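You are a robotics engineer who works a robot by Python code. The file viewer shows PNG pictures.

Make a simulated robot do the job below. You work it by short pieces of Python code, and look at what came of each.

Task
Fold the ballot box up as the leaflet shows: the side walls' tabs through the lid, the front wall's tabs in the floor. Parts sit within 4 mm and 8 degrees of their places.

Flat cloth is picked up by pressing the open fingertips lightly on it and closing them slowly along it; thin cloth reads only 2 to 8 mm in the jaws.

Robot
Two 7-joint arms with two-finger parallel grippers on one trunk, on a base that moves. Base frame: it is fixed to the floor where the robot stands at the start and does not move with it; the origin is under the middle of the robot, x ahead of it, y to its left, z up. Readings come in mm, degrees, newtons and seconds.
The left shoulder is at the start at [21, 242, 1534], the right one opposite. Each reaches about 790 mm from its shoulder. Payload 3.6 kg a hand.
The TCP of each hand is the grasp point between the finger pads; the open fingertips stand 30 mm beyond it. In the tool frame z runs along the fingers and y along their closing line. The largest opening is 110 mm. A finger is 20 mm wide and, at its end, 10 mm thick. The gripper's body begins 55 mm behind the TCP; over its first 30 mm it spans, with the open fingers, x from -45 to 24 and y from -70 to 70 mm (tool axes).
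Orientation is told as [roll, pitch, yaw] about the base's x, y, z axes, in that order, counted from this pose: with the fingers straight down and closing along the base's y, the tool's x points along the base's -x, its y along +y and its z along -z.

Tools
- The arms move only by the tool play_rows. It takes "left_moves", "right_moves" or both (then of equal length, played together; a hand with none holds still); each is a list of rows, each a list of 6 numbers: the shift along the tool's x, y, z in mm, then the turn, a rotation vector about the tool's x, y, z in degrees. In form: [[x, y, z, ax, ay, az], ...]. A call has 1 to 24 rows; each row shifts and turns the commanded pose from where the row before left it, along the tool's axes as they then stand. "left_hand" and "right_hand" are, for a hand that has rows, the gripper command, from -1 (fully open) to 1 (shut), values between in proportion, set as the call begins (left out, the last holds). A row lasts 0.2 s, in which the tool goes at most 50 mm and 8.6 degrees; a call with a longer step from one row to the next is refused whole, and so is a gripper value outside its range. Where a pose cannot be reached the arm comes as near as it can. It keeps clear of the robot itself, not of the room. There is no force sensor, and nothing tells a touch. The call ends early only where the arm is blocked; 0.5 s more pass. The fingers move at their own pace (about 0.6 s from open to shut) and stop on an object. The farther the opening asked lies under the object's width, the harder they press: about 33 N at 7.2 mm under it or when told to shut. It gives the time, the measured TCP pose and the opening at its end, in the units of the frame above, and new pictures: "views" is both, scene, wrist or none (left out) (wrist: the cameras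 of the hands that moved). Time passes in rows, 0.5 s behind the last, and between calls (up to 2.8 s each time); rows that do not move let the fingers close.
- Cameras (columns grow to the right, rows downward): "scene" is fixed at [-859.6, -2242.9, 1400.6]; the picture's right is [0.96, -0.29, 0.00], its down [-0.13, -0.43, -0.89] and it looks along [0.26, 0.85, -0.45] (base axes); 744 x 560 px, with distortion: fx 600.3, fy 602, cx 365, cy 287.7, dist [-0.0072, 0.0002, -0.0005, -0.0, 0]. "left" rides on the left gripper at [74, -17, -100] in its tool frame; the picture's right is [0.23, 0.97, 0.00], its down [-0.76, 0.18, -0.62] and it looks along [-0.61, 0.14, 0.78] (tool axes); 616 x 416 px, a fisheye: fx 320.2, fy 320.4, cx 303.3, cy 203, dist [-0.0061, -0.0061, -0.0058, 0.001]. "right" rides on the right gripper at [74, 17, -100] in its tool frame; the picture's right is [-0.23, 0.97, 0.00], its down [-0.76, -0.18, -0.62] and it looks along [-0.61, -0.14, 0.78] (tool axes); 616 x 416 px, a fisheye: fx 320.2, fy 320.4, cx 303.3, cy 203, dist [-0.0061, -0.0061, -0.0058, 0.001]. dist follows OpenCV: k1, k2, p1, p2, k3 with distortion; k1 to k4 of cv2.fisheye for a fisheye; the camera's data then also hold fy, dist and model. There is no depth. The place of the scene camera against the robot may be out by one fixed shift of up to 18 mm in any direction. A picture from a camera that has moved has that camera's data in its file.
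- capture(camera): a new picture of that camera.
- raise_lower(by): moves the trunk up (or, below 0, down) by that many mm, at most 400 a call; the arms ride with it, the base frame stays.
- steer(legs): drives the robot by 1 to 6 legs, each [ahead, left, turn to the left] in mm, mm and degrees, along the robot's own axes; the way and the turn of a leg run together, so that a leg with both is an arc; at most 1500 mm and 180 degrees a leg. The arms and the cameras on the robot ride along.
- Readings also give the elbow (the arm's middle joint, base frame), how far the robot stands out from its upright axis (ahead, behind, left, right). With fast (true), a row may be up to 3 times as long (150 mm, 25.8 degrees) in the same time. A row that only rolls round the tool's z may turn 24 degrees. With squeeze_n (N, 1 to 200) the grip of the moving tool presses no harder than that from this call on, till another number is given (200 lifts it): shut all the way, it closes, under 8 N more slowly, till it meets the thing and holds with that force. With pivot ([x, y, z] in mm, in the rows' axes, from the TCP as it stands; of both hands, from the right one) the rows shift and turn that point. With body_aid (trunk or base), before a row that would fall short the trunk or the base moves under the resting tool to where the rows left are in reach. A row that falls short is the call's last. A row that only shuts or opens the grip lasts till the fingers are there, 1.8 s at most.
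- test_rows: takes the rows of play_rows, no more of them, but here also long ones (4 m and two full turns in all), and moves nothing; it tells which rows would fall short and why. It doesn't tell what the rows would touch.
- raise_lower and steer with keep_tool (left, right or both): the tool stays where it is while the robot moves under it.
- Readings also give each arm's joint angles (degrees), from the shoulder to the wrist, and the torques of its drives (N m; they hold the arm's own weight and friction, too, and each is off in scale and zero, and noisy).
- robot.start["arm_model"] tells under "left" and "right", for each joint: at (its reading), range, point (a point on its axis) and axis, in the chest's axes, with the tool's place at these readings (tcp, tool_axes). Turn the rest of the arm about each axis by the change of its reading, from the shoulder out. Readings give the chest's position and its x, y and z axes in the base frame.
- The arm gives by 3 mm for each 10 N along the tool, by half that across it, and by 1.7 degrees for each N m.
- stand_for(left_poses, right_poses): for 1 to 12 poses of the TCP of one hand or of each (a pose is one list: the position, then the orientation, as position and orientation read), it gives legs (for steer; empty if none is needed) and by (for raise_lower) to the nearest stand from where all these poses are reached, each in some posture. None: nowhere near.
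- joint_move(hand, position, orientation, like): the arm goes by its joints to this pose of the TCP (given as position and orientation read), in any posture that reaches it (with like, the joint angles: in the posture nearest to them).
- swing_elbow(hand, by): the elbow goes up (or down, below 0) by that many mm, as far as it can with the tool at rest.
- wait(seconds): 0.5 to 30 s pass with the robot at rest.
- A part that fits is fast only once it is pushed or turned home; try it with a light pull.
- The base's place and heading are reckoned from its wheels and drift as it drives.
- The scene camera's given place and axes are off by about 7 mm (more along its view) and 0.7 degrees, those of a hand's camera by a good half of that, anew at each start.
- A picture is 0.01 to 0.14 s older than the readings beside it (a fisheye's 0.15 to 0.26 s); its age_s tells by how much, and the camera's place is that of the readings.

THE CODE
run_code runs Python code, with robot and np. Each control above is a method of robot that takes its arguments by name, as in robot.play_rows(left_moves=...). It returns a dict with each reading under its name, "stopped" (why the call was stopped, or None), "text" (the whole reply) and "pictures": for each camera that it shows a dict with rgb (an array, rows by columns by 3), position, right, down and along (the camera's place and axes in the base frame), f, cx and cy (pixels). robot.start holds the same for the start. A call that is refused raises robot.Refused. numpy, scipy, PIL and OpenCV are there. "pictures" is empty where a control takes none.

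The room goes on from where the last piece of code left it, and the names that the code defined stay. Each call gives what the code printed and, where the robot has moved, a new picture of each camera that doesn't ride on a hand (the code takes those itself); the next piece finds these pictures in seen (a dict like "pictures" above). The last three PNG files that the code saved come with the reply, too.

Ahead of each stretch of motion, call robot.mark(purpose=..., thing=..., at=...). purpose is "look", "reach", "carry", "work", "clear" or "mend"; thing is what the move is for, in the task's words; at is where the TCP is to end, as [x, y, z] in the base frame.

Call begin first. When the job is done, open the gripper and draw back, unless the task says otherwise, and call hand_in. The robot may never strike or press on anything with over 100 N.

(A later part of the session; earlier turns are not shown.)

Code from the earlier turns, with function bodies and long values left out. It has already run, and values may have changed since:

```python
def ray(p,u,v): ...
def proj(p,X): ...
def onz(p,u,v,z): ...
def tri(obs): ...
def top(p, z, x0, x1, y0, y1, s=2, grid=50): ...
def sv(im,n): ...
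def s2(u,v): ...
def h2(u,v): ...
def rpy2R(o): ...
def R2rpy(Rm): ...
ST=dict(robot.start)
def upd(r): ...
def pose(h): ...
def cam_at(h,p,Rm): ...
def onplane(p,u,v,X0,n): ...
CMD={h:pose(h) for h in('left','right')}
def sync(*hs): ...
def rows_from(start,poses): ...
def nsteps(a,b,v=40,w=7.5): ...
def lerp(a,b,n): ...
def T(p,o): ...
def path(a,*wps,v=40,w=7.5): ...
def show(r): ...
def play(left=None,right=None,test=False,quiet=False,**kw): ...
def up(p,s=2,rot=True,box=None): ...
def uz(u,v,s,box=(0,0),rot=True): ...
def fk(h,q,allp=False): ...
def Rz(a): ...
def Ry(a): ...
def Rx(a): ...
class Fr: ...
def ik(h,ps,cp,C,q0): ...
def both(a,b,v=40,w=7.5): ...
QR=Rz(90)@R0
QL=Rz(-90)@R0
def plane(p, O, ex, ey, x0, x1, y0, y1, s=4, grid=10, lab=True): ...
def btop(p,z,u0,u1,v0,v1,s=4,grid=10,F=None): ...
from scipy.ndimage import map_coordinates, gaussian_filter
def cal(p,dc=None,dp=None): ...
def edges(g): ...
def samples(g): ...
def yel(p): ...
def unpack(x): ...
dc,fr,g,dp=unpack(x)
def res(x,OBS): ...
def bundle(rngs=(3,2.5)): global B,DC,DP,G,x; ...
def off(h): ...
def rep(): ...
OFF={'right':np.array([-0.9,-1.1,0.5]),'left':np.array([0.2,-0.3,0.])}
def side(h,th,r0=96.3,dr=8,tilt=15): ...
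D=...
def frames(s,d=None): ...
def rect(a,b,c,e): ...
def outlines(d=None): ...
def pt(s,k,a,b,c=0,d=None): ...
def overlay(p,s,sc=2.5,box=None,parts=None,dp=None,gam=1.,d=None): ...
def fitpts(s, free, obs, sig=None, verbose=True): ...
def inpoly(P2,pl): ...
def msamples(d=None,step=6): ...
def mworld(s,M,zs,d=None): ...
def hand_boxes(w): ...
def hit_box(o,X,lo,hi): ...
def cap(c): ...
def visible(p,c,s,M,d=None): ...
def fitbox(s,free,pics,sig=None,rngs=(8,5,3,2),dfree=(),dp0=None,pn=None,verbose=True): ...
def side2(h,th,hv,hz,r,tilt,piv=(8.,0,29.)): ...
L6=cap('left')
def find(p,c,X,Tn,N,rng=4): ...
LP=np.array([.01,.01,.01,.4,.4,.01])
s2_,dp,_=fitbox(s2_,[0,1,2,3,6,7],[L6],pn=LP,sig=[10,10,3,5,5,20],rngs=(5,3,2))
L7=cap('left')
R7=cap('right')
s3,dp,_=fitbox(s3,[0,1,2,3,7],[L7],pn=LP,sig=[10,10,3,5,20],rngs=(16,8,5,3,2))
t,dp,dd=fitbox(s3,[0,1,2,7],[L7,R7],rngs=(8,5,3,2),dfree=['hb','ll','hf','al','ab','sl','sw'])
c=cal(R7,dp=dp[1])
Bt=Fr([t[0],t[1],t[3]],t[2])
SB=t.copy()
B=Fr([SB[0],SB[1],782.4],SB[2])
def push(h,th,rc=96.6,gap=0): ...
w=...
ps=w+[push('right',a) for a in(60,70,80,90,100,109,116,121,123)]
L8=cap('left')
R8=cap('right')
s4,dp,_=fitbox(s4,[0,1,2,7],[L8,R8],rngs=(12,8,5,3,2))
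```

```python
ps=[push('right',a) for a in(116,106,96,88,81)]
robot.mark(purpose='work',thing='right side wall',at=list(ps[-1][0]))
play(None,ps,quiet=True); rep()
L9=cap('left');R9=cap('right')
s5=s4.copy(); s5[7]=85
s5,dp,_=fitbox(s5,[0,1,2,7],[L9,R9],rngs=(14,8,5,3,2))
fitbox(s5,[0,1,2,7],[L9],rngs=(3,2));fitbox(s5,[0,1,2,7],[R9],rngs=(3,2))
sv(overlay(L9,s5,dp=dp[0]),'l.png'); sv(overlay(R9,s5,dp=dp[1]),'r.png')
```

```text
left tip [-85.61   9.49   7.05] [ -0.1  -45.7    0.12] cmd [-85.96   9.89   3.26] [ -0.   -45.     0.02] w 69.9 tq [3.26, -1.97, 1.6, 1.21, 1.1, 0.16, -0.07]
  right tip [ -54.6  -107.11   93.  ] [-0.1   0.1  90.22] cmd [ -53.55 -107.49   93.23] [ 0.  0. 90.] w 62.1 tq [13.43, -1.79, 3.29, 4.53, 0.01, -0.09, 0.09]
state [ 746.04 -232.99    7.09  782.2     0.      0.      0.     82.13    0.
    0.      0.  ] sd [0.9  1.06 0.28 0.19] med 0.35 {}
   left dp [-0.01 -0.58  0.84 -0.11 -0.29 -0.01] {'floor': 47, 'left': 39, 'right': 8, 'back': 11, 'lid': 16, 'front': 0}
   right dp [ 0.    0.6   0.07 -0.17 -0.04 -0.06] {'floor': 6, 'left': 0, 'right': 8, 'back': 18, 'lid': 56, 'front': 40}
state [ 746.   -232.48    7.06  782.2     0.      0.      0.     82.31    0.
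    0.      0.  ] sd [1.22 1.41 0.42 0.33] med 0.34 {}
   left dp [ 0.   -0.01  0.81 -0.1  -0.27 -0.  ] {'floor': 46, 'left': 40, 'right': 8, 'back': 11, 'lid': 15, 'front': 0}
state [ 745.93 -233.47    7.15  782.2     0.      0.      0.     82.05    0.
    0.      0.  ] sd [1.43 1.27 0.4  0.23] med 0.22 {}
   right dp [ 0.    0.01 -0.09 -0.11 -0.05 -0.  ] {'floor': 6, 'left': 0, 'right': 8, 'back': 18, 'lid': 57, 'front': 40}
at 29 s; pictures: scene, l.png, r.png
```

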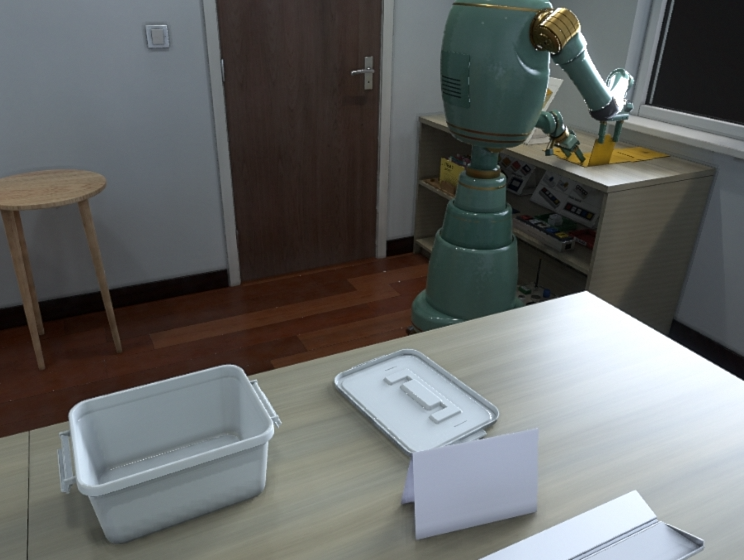

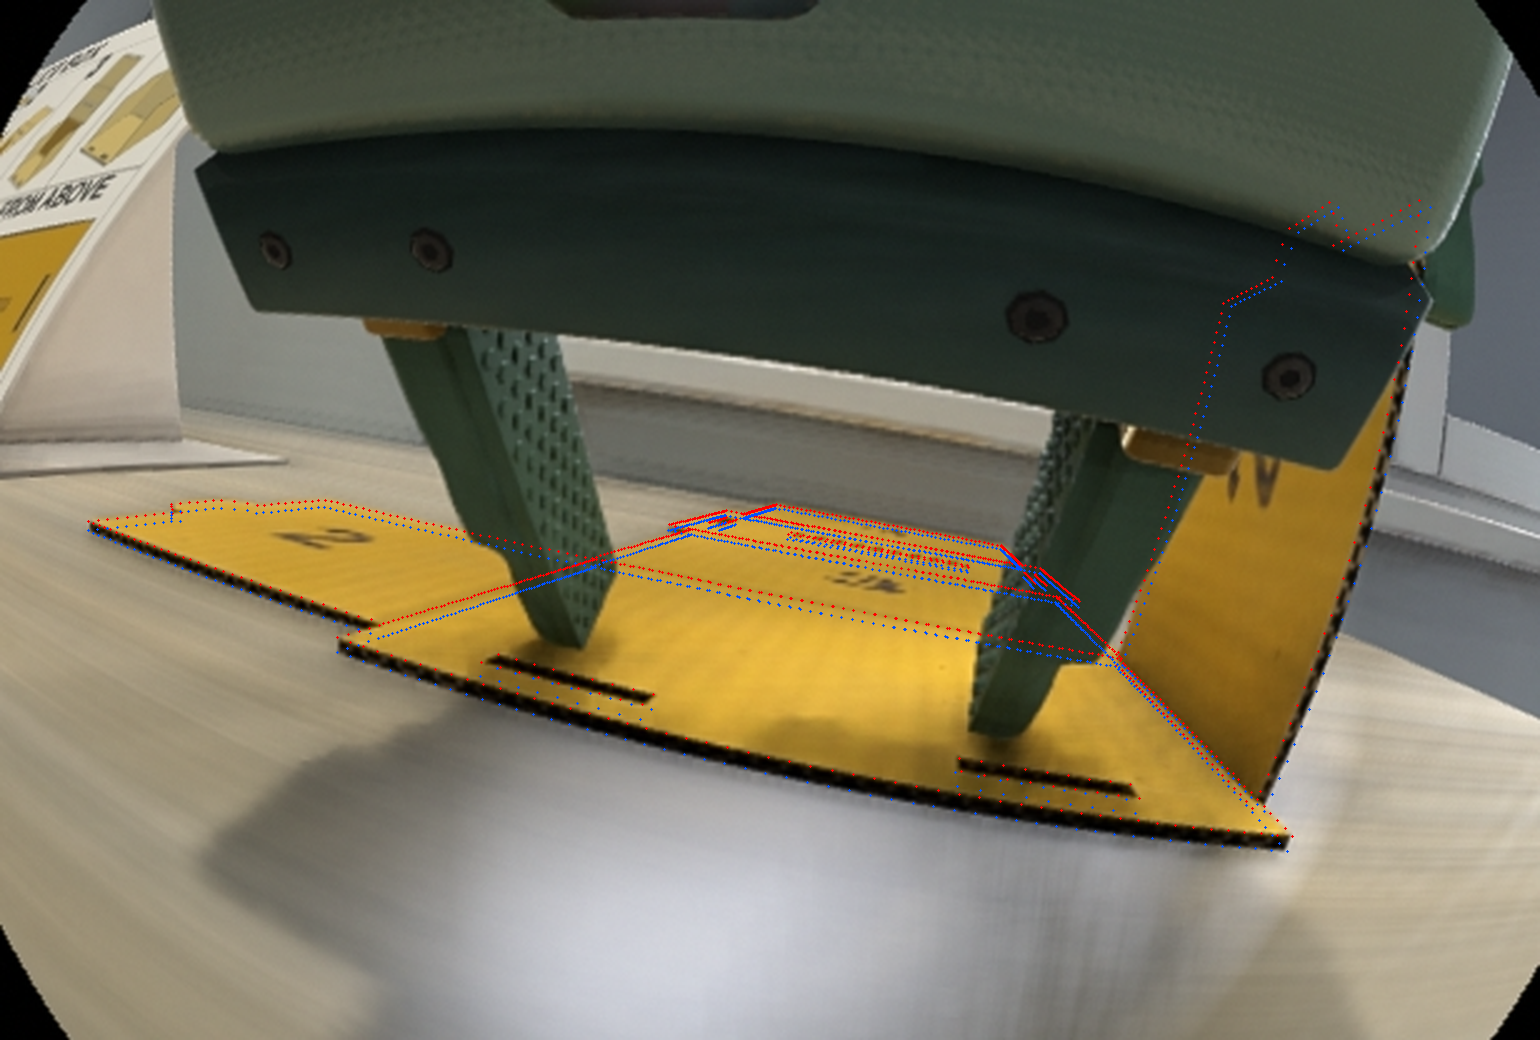

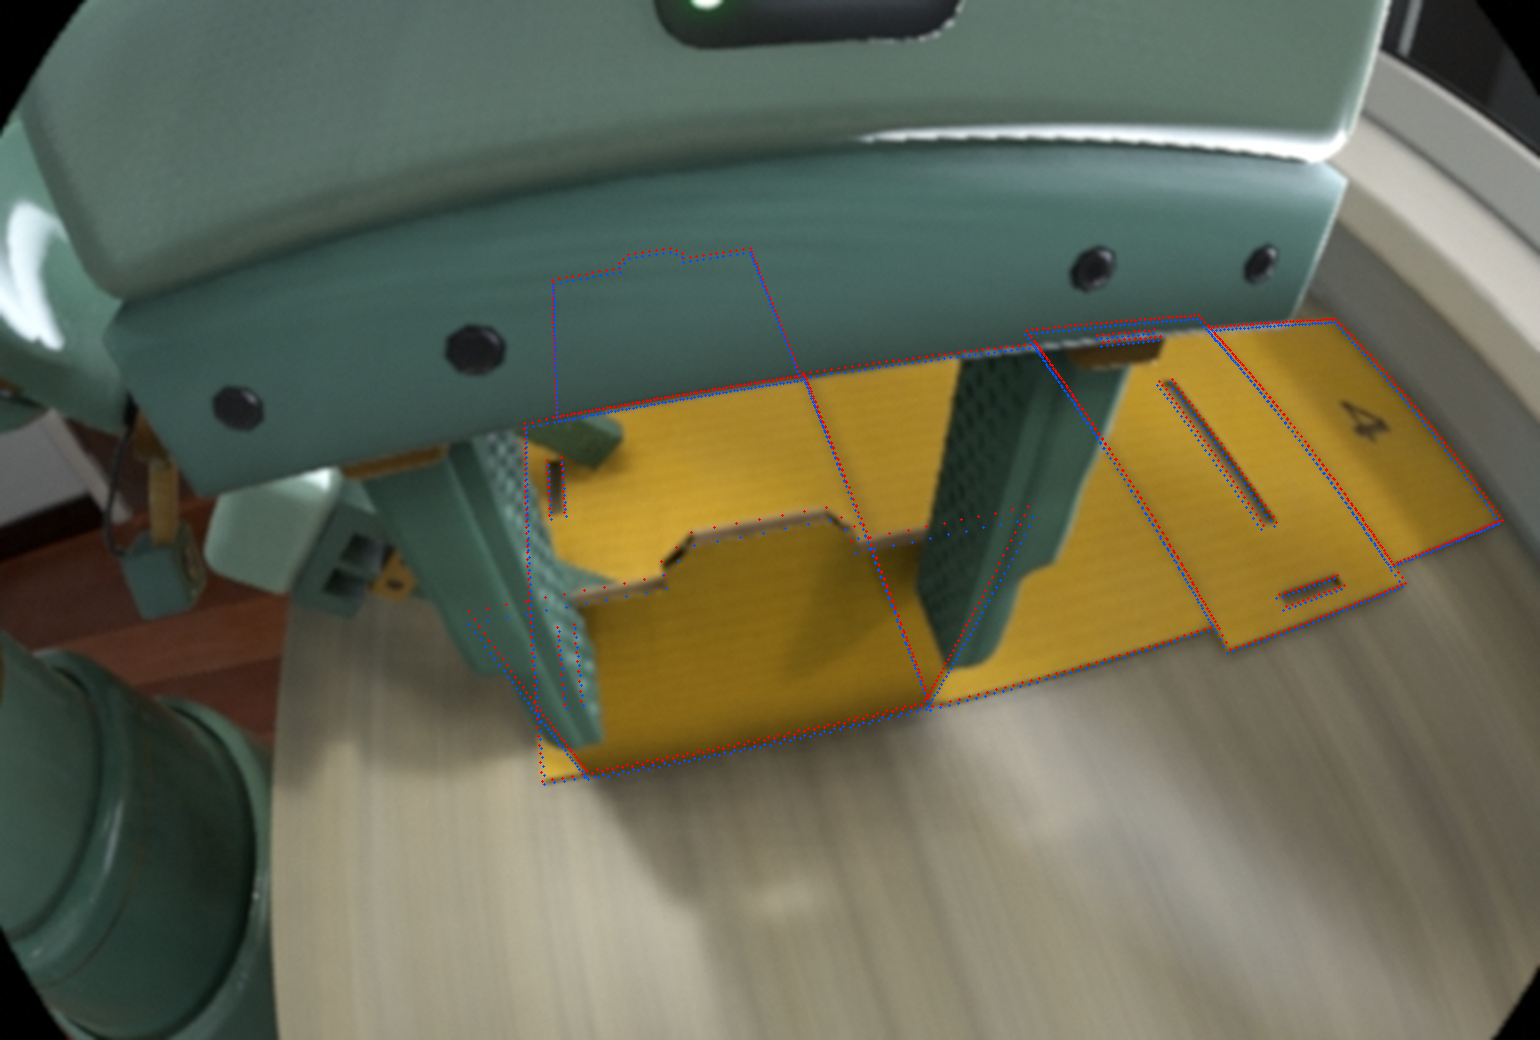

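```python
ps=[push('right',76.5)]
play(None,ps,quiet=True); rep()
L10=cap('left');R10=cap('right')
s6,dp,_=fitbox(s5,[0,1,2,7],[L10,R10],rngs=(14,8,5,3,2))
sv(overlay(R10,s6,dp=dp[1]),'r.png')
```

```text
left tip [-85.62   9.39   7.05] [ -0.1  -45.7    0.12] cmd [-85.96   9.89   3.26] [ -0.   -45.     0.02] w 69.9 tq [3.27, -1.87, 1.53, 1.18, 1.1, 0.14, -0.06]
  right tip [ -53.83 -114.67   92.1 ] [ 0.1   0.1  90.02] cmd [ -53.55 -115.98   91.44] [ 0.  0. 90.] w 62.1 tq [12.83, -0.48, 3.35, 4.82, 0.01, -0.07, 0.1]
state [ 745.96 -232.8     7.09  782.2     0.      0.      0.     80.57    0.
    0.      0.  ] sd [0.91 0.96 0.27 0.2 ] med 0.31 {}
   left dp [-0.09 -0.28  0.84 -0.11 -0.29  0.01] {'floor': 46, 'left': 40, 'right': 8, 'back': 11, 'lid': 16, 'front': 0}
   right dp [ 0.09  0.28  0.27 -0.16 -0.05 -0.07] {'floor': 2, 'left': 0, 'right': 7, 'back': 14, 'lid': 53, 'front': 38}
at 30 s; pictures: scene, r.png
```

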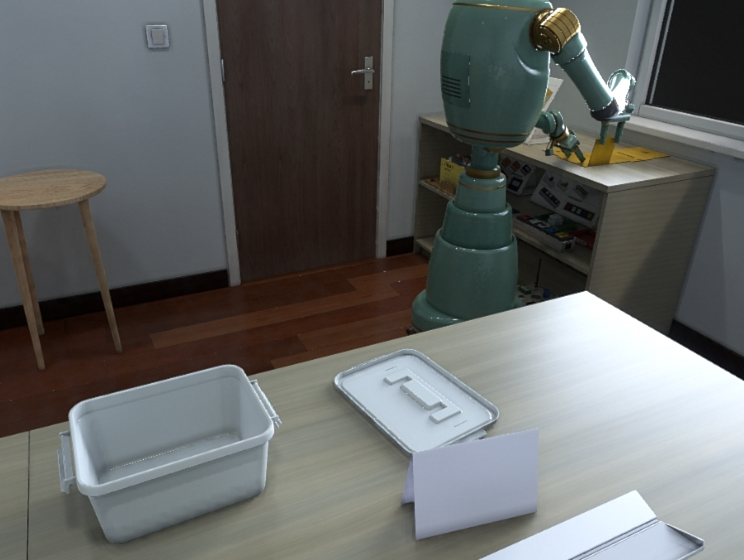

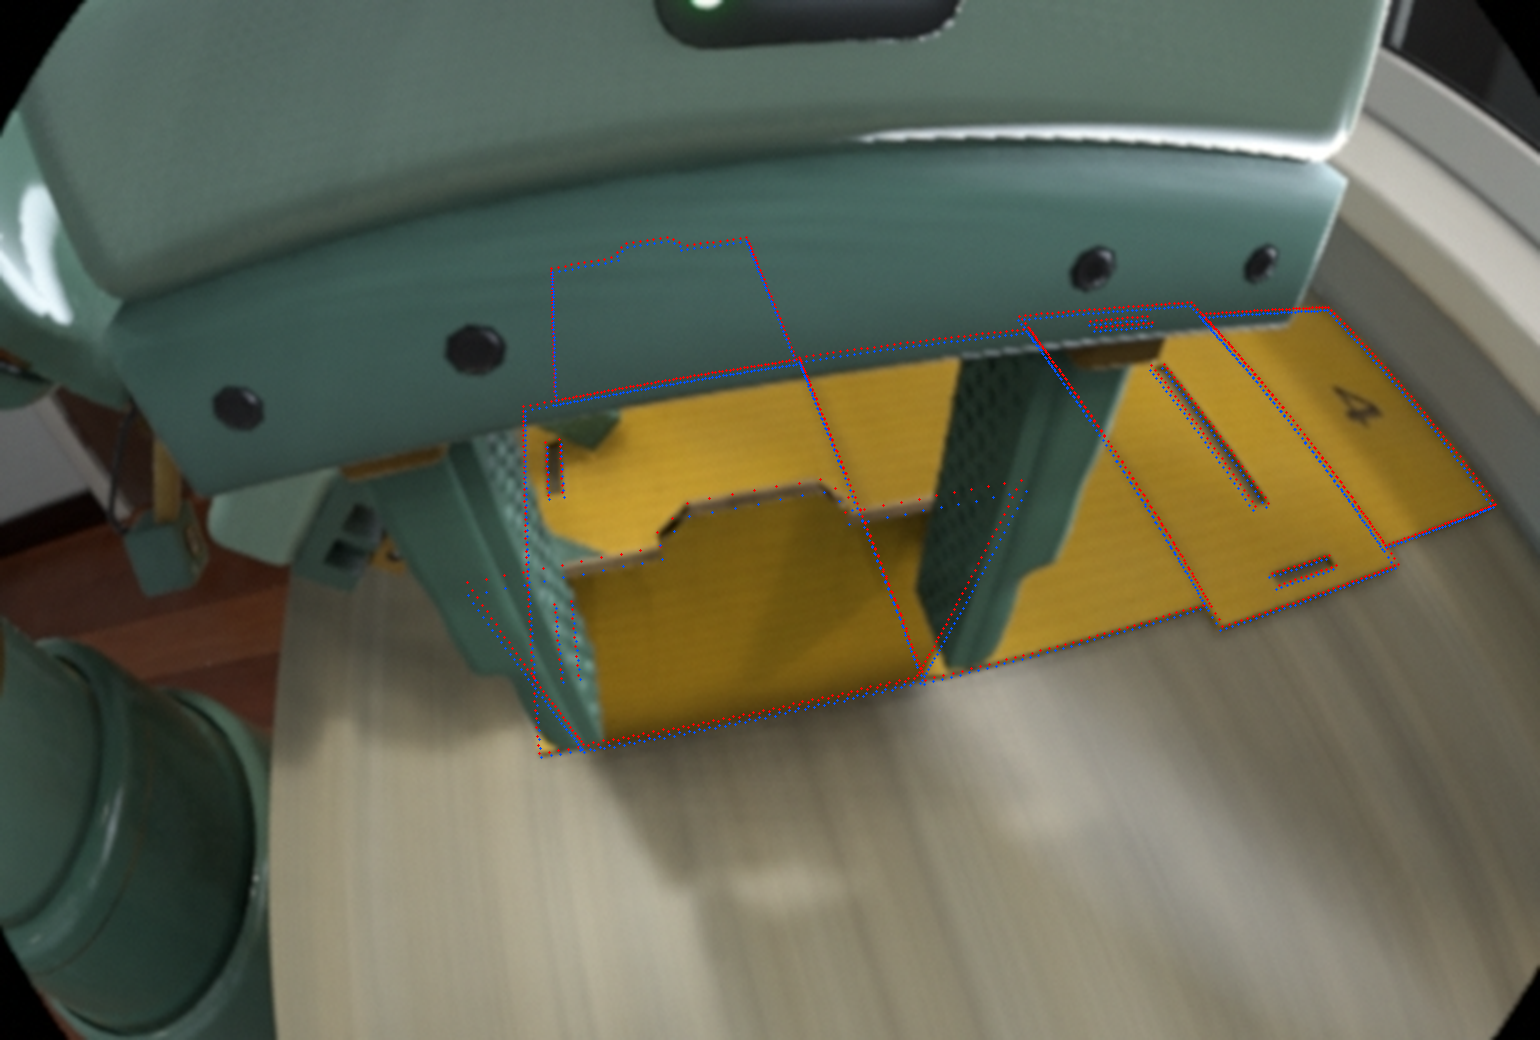

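```python
upd(robot.wait(seconds=3))
L11=cap('left');R11=cap('right')
s7,dp,_=fitbox(s6,[0,1,2,7],[L11,R11],rngs=(5,3,2))
for p in (L10,L11,R10,R11): fitbox(s7,[0,1,2,7],[p],rngs=(3,2))
dif=np.abs(L11['rgb'].astype(int)-L10['rgb']).astype(np.uint8)
sv(np.hstack([up(dict(rgb=np.clip(dif*5.,0,255).astype(np.uint8)),3,box=(400,60,616,360)),up(L11,3,box=(400,60,616,360))]),'a.png')
```

```text
state [ 745.65 -232.17    7.07  782.2     0.      0.      0.     80.69    0.
    0.      0.  ] sd [0.96 0.99 0.28 0.2 ] med 0.34 {}
   left dp [-0.37  0.36  0.81 -0.11 -0.26  0.04] {'floor': 46, 'left': 40, 'right': 8, 'back': 11, 'lid': 16, 'front': 0}
   right dp [ 0.37 -0.37  0.06 -0.05 -0.05 -0.07] {'floor': 2, 'left': 0, 'right': 7, 'back': 13, 'lid': 54, 'front': 38}
state [ 746.   -232.57    7.06  782.2     0.      0.      0.     80.66    0.
    0.      0.  ] sd [1.22 1.41 0.42 0.33] med 0.32 {}
   left dp [-0.01  0.01  0.82 -0.1  -0.29  0.  ] {'floor': 46, 'left': 40, 'right': 8, 'back': 11, 'lid': 16, 'front': 0}
state [ 746.04 -232.59    7.04  782.2     0.      0.      0.     80.67    0.
    0.      0.  ] sd [1.22 1.41 0.42 0.33] med 0.34 {}
   left dp [-0.01  0.01  0.82 -0.11 -0.26  0.  ] {'floor': 46, 'left': 40, 'right': 8, 'back': 11, 'lid': 16, 'front': 0}
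state [ 745.73 -232.98    7.15  782.2     0.      0.      0.     80.52    0.
    0.      0.  ] sd [1.47 1.28 0.4  0.26] med 0.28 {}
   right dp [-0.    0.01  0.18 -0.13 -0.05 -0.  ] {'floor': 3, 'left': 0, 'right': 7, 'back': 14, 'lid': 54, 'front': 38}
state [ 745.1  -231.75    7.14  782.2     0.      0.      0.     80.66    0.
    0.      0.  ] sd [1.48 1.29 0.4  0.25] med 0.27 {}
   right dp [ 0.01 -0.01  0.   -0.03 -0.05 -0.  ] {'floor': 2, 'left': 0, 'right': 7, 'back': 13, 'lid': 54, 'front': 38}
at 33 s; pictures: scene, a.png
```

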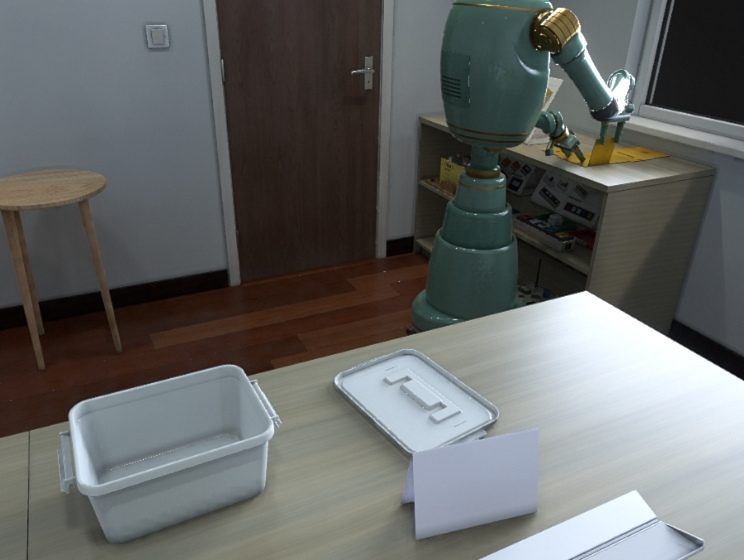

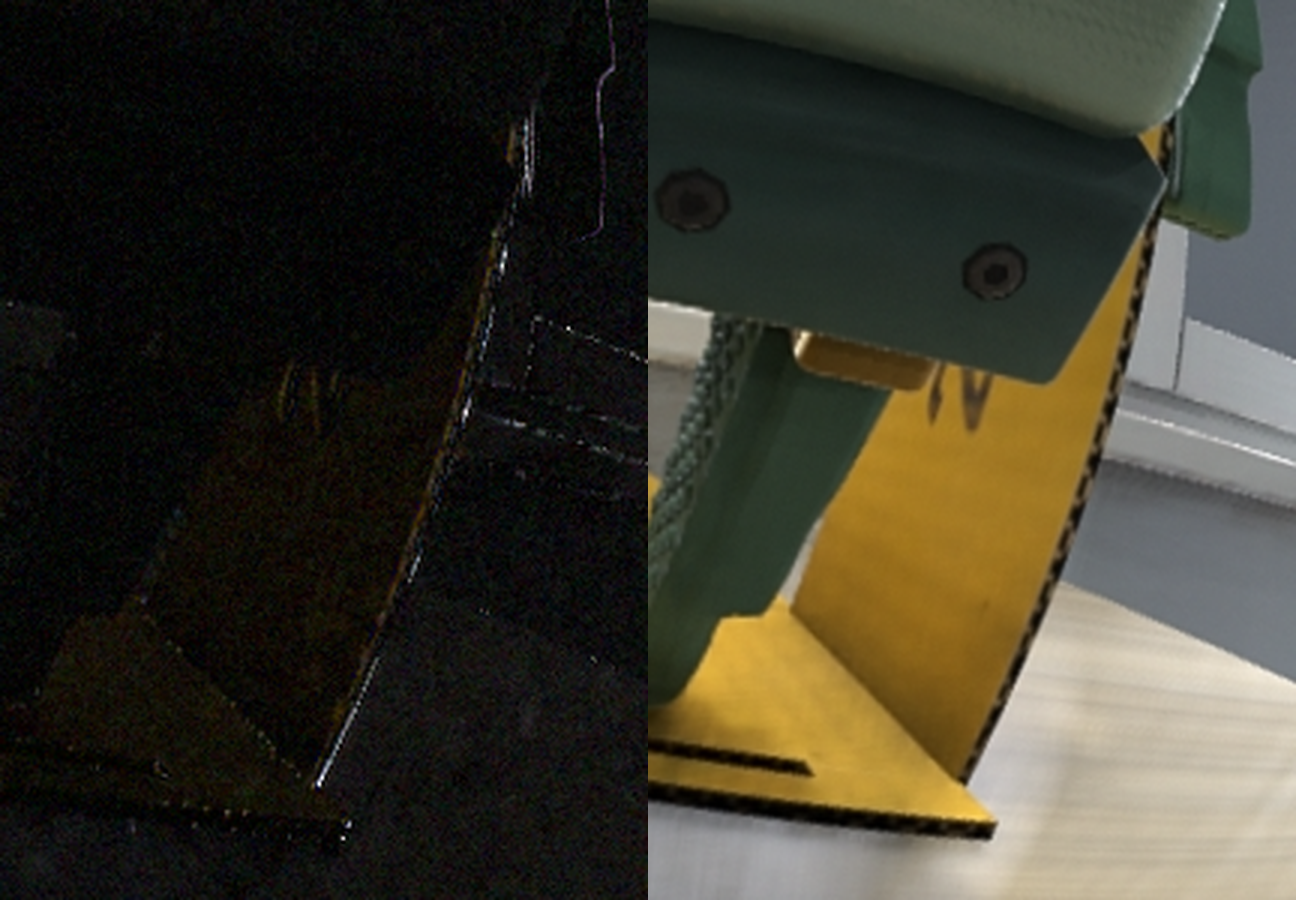

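```python
def gw(w): return float(np.clip(1-w/55.,-1,1))
ps=[push('right',a) for a in(82,90,100,110,119,126,130.5,132.7)]
robot.mark(purpose='work',thing='right side wall',at=list(ps[-1][0]))
play([CMD['left']],ps,left_hand=gw(30),quiet=True); rep()
L12=cap('left');R12=cap('right')
s8=s7.copy(); s8[7]=133
s8,dp,_=fitbox(s8,[0,1,2,7],[L12,R12],rngs=(8,5,3,2))
for p in (L12,R12): fitbox(s8,[0,1,2,7],[p],rngs=(4,3,2))
sv(overlay(L12,s8,dp=dp[0]),'l.png'); sv(overlay(R12,s8,dp=dp[1]),'r.png')
```

```text
left tip [-86.68   7.92   7.07] [ -0.1  -45.5   -0.08] cmd [-85.96   9.89   3.26] [ -0.   -45.     0.02] w 30.9 tq [4.43, -0.37, 2.45, 1.1, 0.64, -0.3, -0.13]
  right tip [-54.88 -23.75  70.1 ] [ 0.    0.1  90.12] cmd [-53.55 -24.35  70.07] [ 0.  0. 90.] w 62.1 tq [13.11, -4.38, 2.67, 4.79, 0.07, 0.13, -0.03]
state [ 744.34 -228.84    6.83  782.2     0.      0.      0.    130.94    0.
    0.      0.  ] sd [0.95 1.02 0.29 0.19] med 0.2 {}
   left dp [ 0.48  0.44 -0.47 -0.04 -0.06 -0.03] {'floor': 46, 'left': 47, 'right': 7, 'back': 11, 'lid': 14, 'front': 0}
   right dp [-0.45 -0.49 -1.17  0.04 -0.02  0.1 ] {'floor': 8, 'left': 4, 'right': 8, 'back': 22, 'lid': 79, 'front': 29}
state [ 743.79 -229.31    6.87  782.2     0.      0.      0.    131.1     0.
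    0.      0.  ] sd [1.22 1.4  0.4  0.19] med 0.2 {}
   left dp [ 0.01  0.01 -0.5  -0.04 -0.08  0.  ] {'floor': 46, 'left': 47, 'right': 7, 'back': 11, 'lid': 15, 'front': 0}
state [ 745.03 -228.44    6.74  782.2     0.      0.      0.    130.06    0.
    0.      0.  ] sd [1.23 1.26 0.4  0.55] med 0.11 {}
   right dp [-0.01 -0.01 -1.26  0.04 -0.06  0.  ] {'floor': 8, 'left': 4, 'right': 8, 'back': 22, 'lid': 79, 'front': 29}
at 35 s; pictures: scene, l.png, r.png
```

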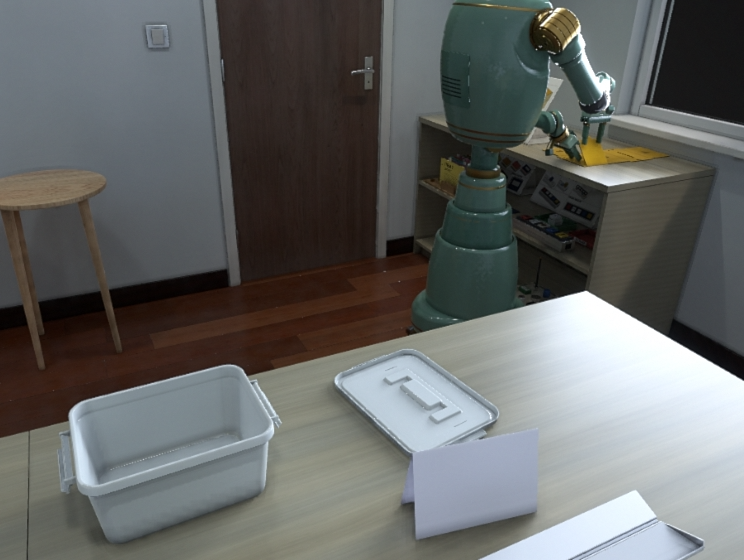

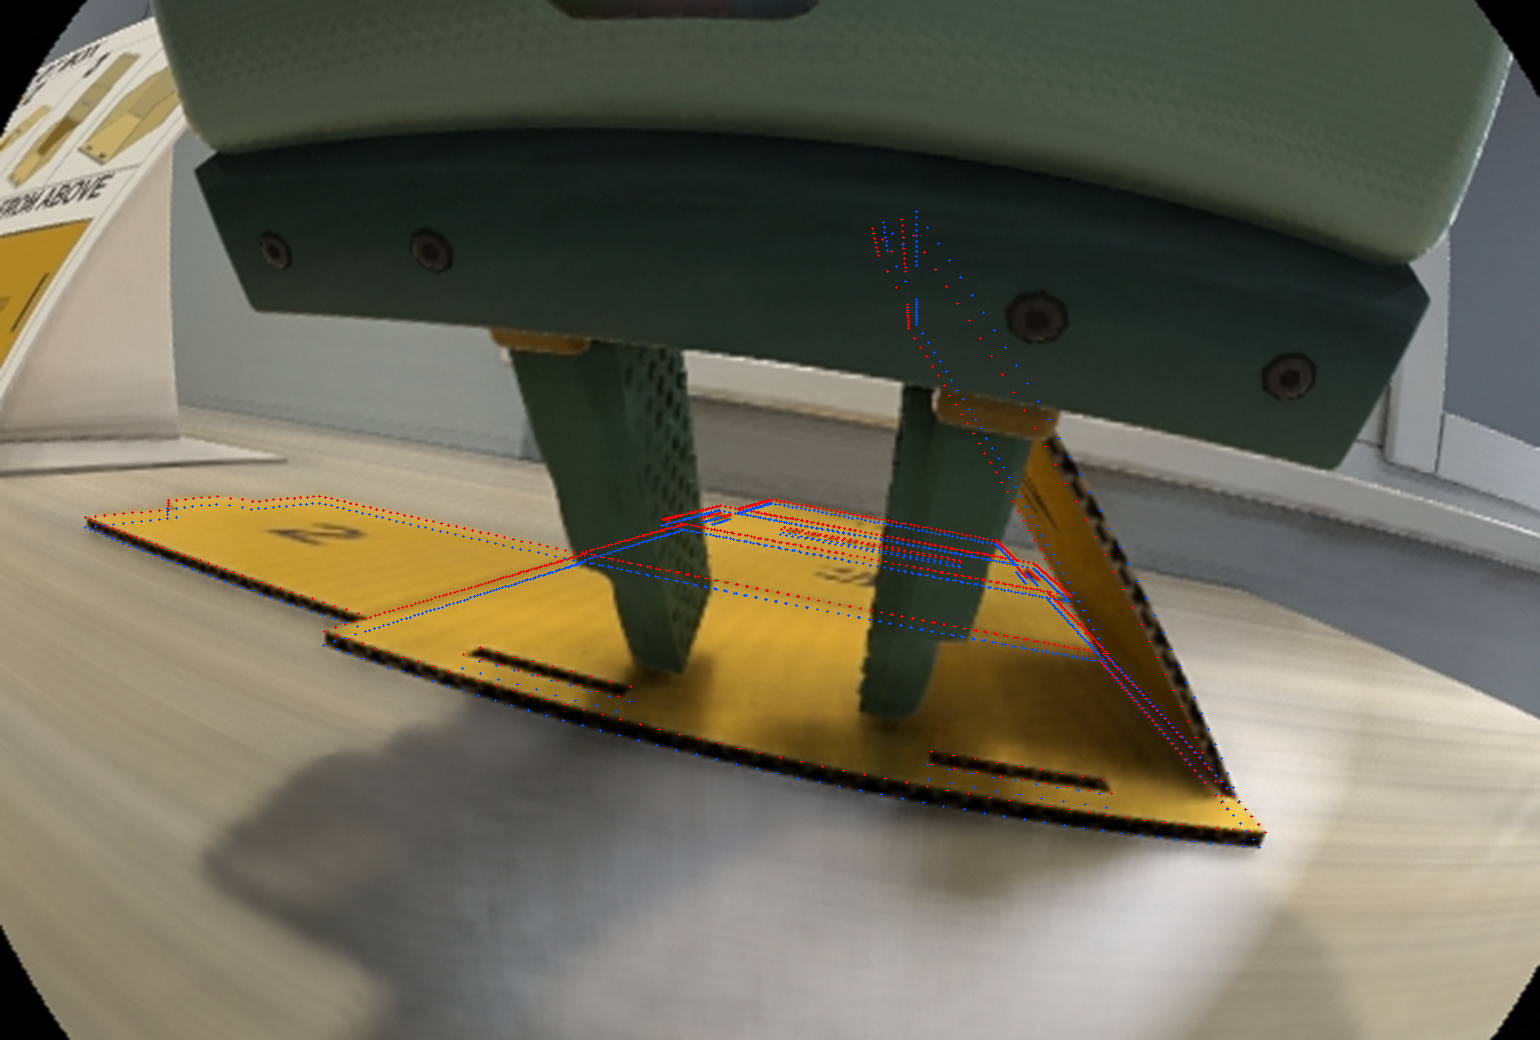

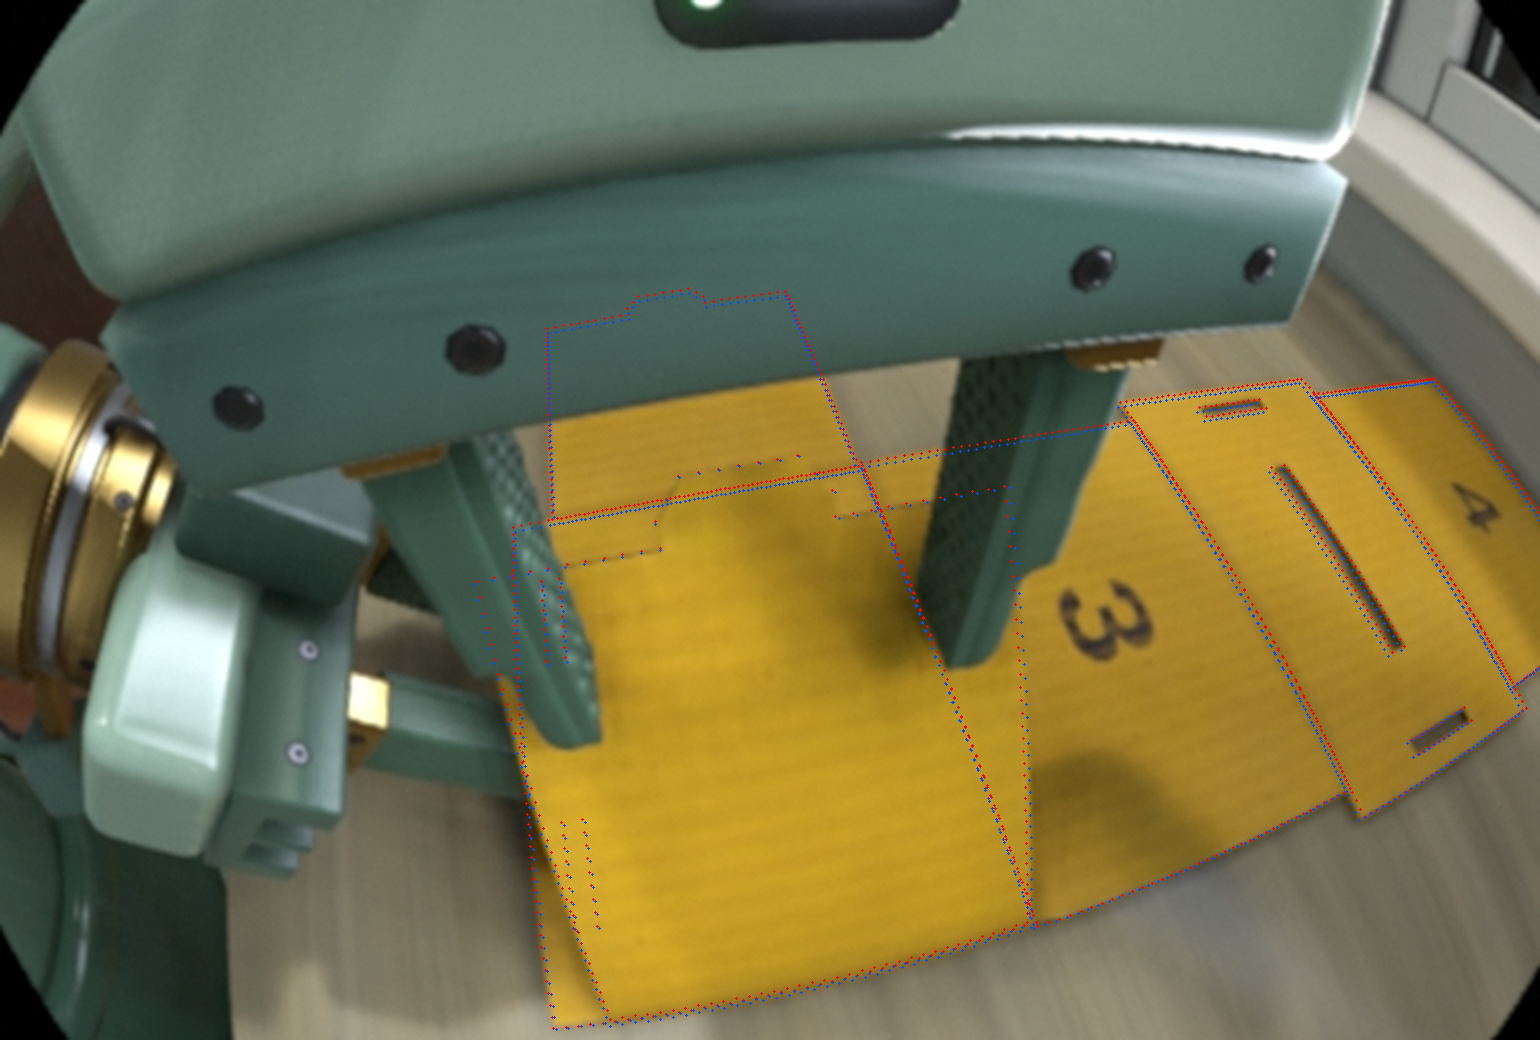

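```python
def setB(s):
    global B,SB
    SB=np.array(s); B=Fr([s[0],s[1],782.4],s[2])
def nudge(h,th,dth,rc=96.6):
    a,b=push(h,th,rc),push(h,th+dth,rc); return (CMD[h][0]+b[0]-a[0],CMD[h][1])
def meas(s,k,val,pics=('left','right'),rngs=(8,5,3,2),extra=()):
    ps=[cap(c) for c in pics]; s=np.array(s); s[k]=val; fr_=[0,1,2,k]+list(extra)
    t,dp,_=fitbox(s,fr_,ps,rngs=rngs,verbose=False); out=[]
    for p in ps:
        u,_,_=fitbox(t,fr_,[p],rngs=(4,3,2),verbose=False); out.append((p['cam'],u[[k]+list(extra)].round(2).tolist()))
    print('meas',t,out); return t,ps,dp
setB(s8)
play(None,[nudge('right',131,2.0)],quiet=True); rep()
s9,ps9,dp=meas(s8,7,133)
ps=[push('right',a) for a in(128,118,107,97,89,83)]
play(None,ps,quiet=True); rep()
s10,ps10,dp=meas(s9,7,88.5)
sv(overlay(ps10[0],s10,dp=dp[0]),'l.png'); sv(overlay(ps10[1],s10,dp=dp[1]),'r.png')
```

```text
left tip [-85.99   3.45   7.07] [ -0.1  -45.5    0.17] cmd [-85.29   5.42   3.26] [  0.   -45.     0.27] w 30.9 tq [4.35, 0.07, 2.4, 1.14, 0.7, -0.18, -0.14]
  right tip [-54.07 -25.66  66.9 ] [-0.    0.1  90.37] cmd [-52.73 -26.14  67.85] [ 0.    0.   90.25] w 62.1 tq [13.2, -3.64, 2.86, 5.03, 0.1, 0.13, -0.03]
meas [ 743.95 -229.05    6.84  782.2     0.      0.      0.    133.66    0.
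    0.      0.  ] [('left', [133.8]), ('right', [132.67])]
  left tip [-85.99   3.45   7.07] [ -0.1  -45.5    0.17] cmd [-85.29   5.42   3.26] [  0.   -45.     0.27] w 30.9 tq [4.05, -0.43, 2.66, 1.09, 0.59, -0.41, -0.09]
  right tip [ -54.7  -101.97   94.5 ] [-0.1  -0.   90.37] cmd [ -53.55 -103.67   93.82] [ 0.  0. 90.] w 62.1 tq [13.46, -1.07, 3.38, 4.46, 0.06, -0.02, -0.01]
meas [ 745.14 -230.83    6.75  782.2     0.      0.      0.     91.95    0.
    0.      0.  ] [('left', [92.02]), ('right', [91.76])]
at 37 s; pictures: scene, l.png, r.png
```

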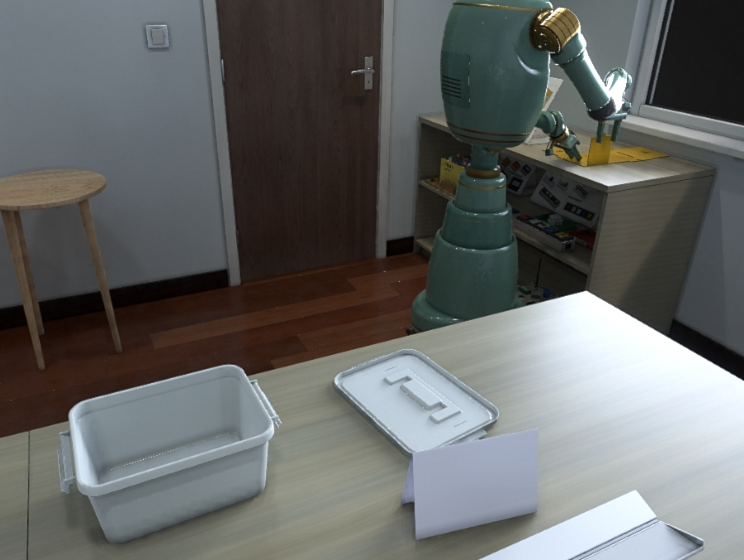

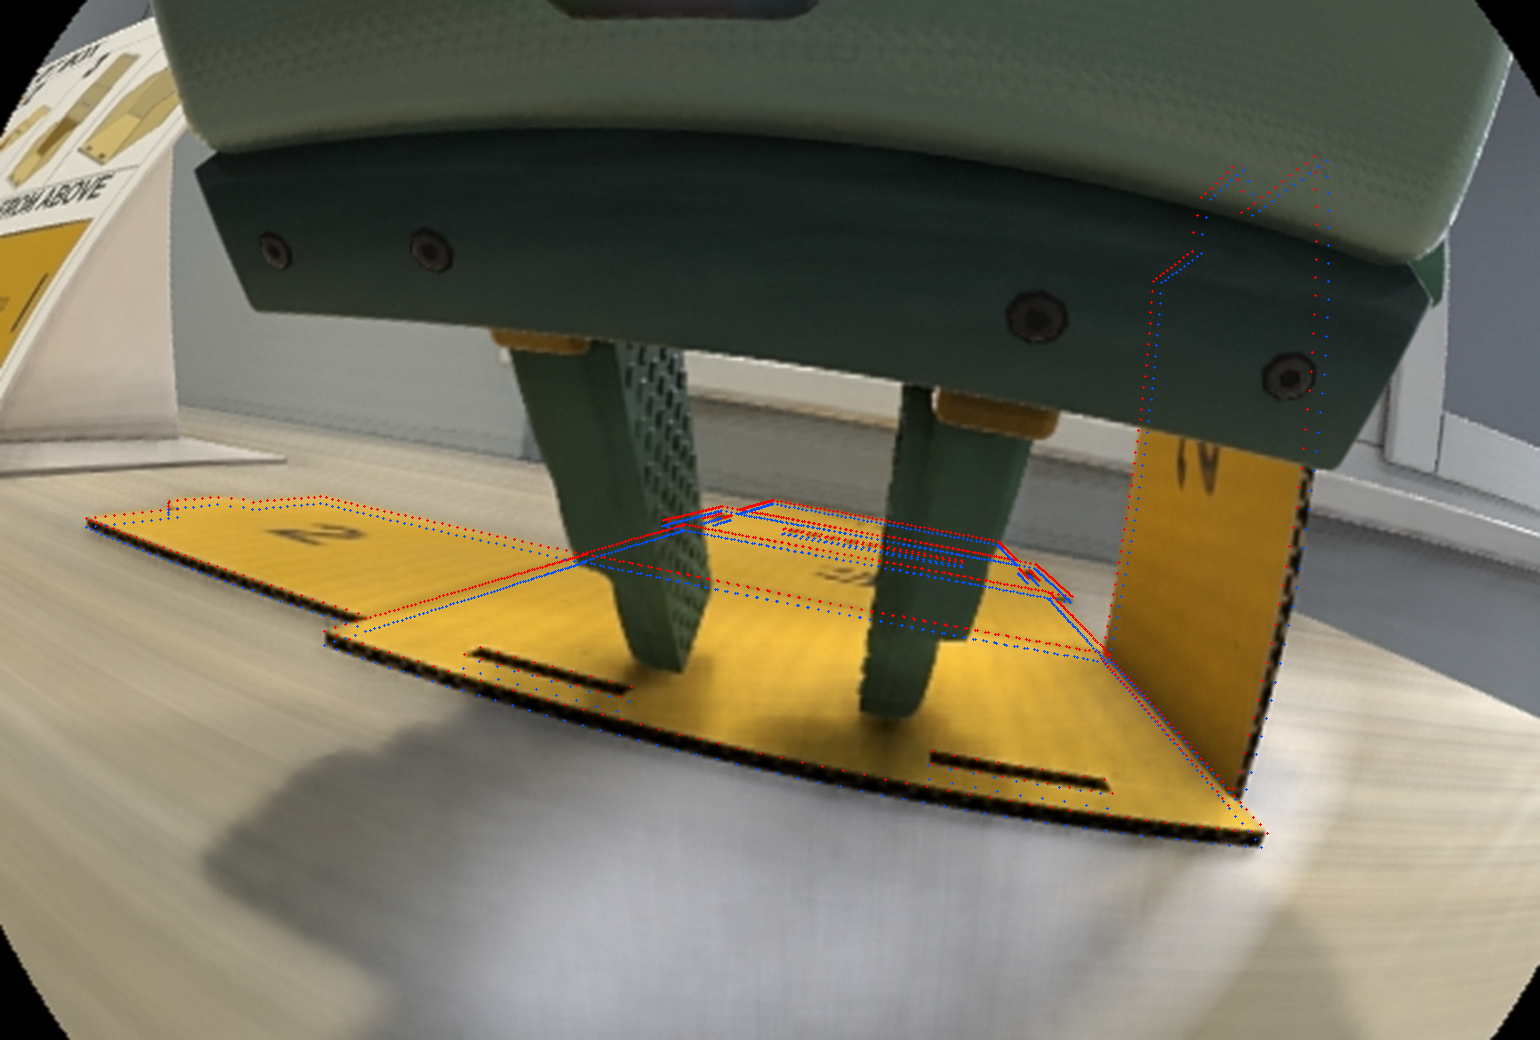

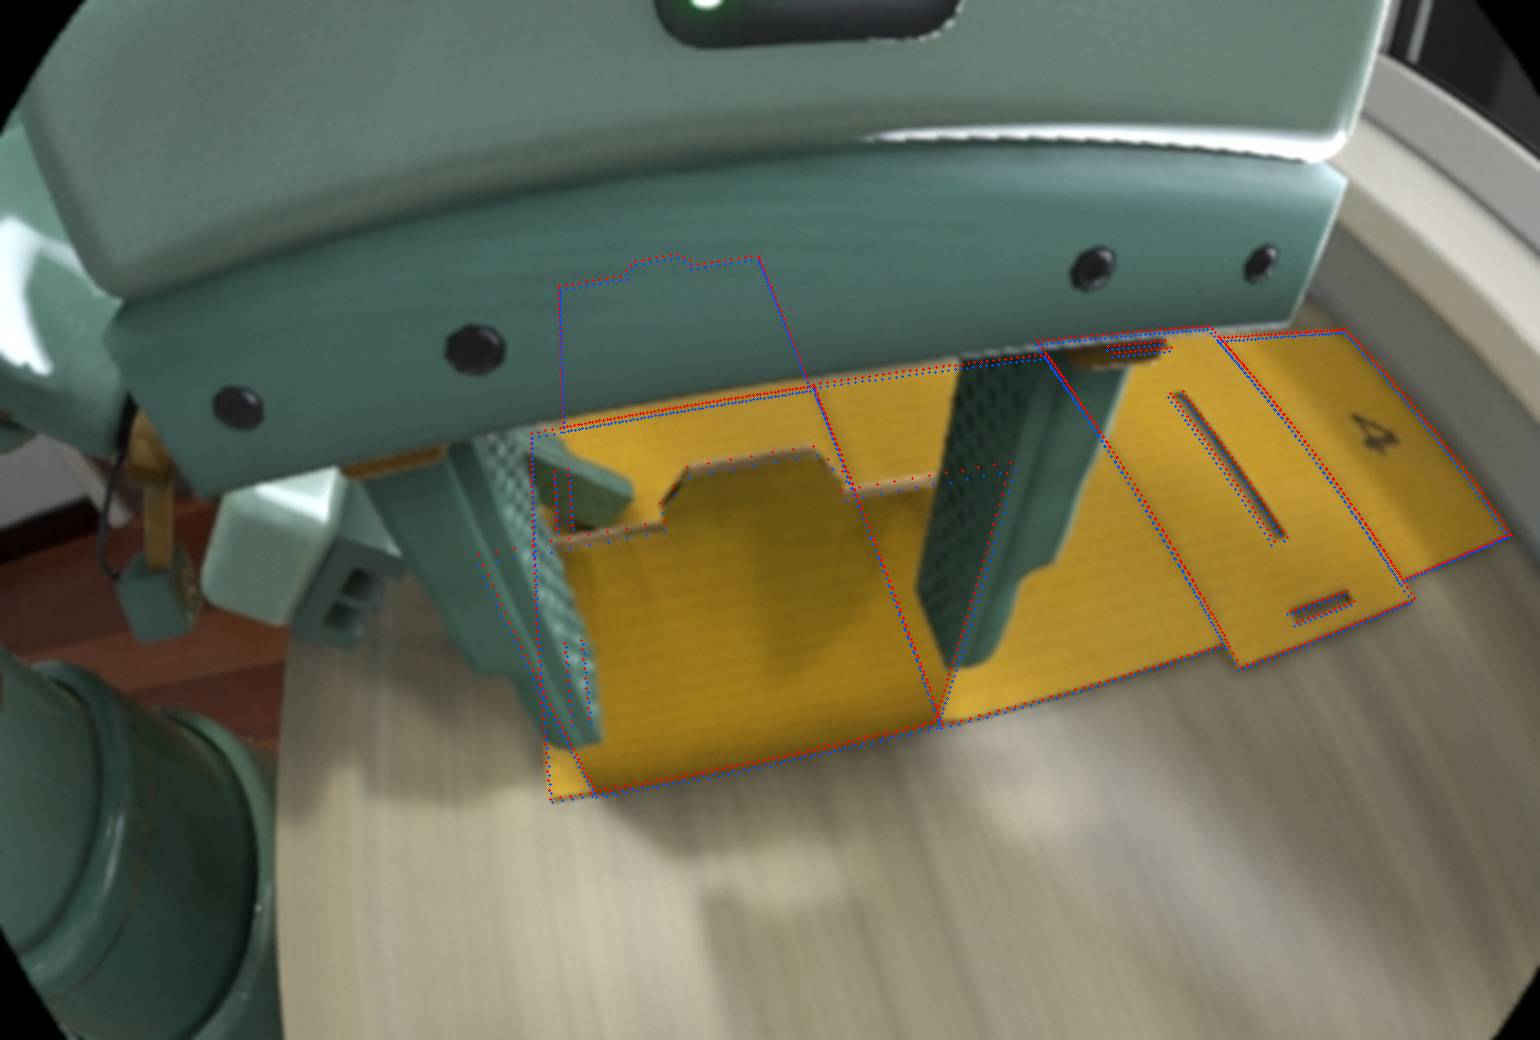

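```python
s11,ps11,dp=meas(s10,7,91.5); print(ST['t'])
```

```text
meas [ 745.26 -230.95    6.75  782.2     0.      0.      0.     91.97    0.
    0.      0.  ] [('left', [92.02]), ('right', [91.78])]
37.1
at 37 s; pictures: none, as the robot has not moved
```

```python
setB(s11); OFF['right']=np.array([-0.8,0.2,0.3])
def pull(h,th,rc=96.6,gap=0):
    s=-1 if h=='right' else 1; t=np.radians(th)
    v=D['a']+rc*np.cos(t)-1.3*np.sin(t)-10-gap; z=-1.3+rc*np.sin(t)+1.3*np.cos(t)
    return B.tip(np.array([D['uc'],s*v,z])-OFF[h],QR if h=='right' else QL)
w=[B.tip([-53.5,-101,110],QR),B.tip([-53.5,-92,118],QR),B.tip([-53.5,-66,118],QR),B.tip([-53.5,-58,110],QR),B.tip([-53.5,-59,97],QR)]
ps=w+[pull('right',a) for a in(88,78,68,59,53,49.5)]
robot.mark(purpose='mend',thing='right side wall',at=list(ps[-1][0]))
play(None,ps,quiet=True); rep()
s12,ps12,dp=meas(s11,7,49.5)
sv(overlay(ps12[0],s12,dp=dp[0]),'l.png'); sv(overlay(ps12[1],s12,dp=dp[1]),'r.png')
```

```text
left tip [-86.66   5.63   7.07] [ -0.1  -45.5    0.25] cmd [-85.97   7.5    3.26] [ -0.   -45.     0.35] w 30.8 tq [4.4, -0.34, 2.35, 0.91, 0.66, -0.14, -0.1]
  right tip [ -54.01 -132.37   70.5 ] [ 0.   -0.1  89.95] cmd [ -53.45 -131.55   72.7 ] [ 0.  0. 90.] w 62.1 tq [12.92, -0.36, 3.55, 4.62, -0.05, -0.06, 0.06]
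meas [ 744.83 -230.04    6.79  782.2     0.      0.      0.     48.93    0.
    0.      0.  ] [('left', [48.89]), ('right', [49.1])]
at 40 s; pictures: scene, l.png, r.png
```

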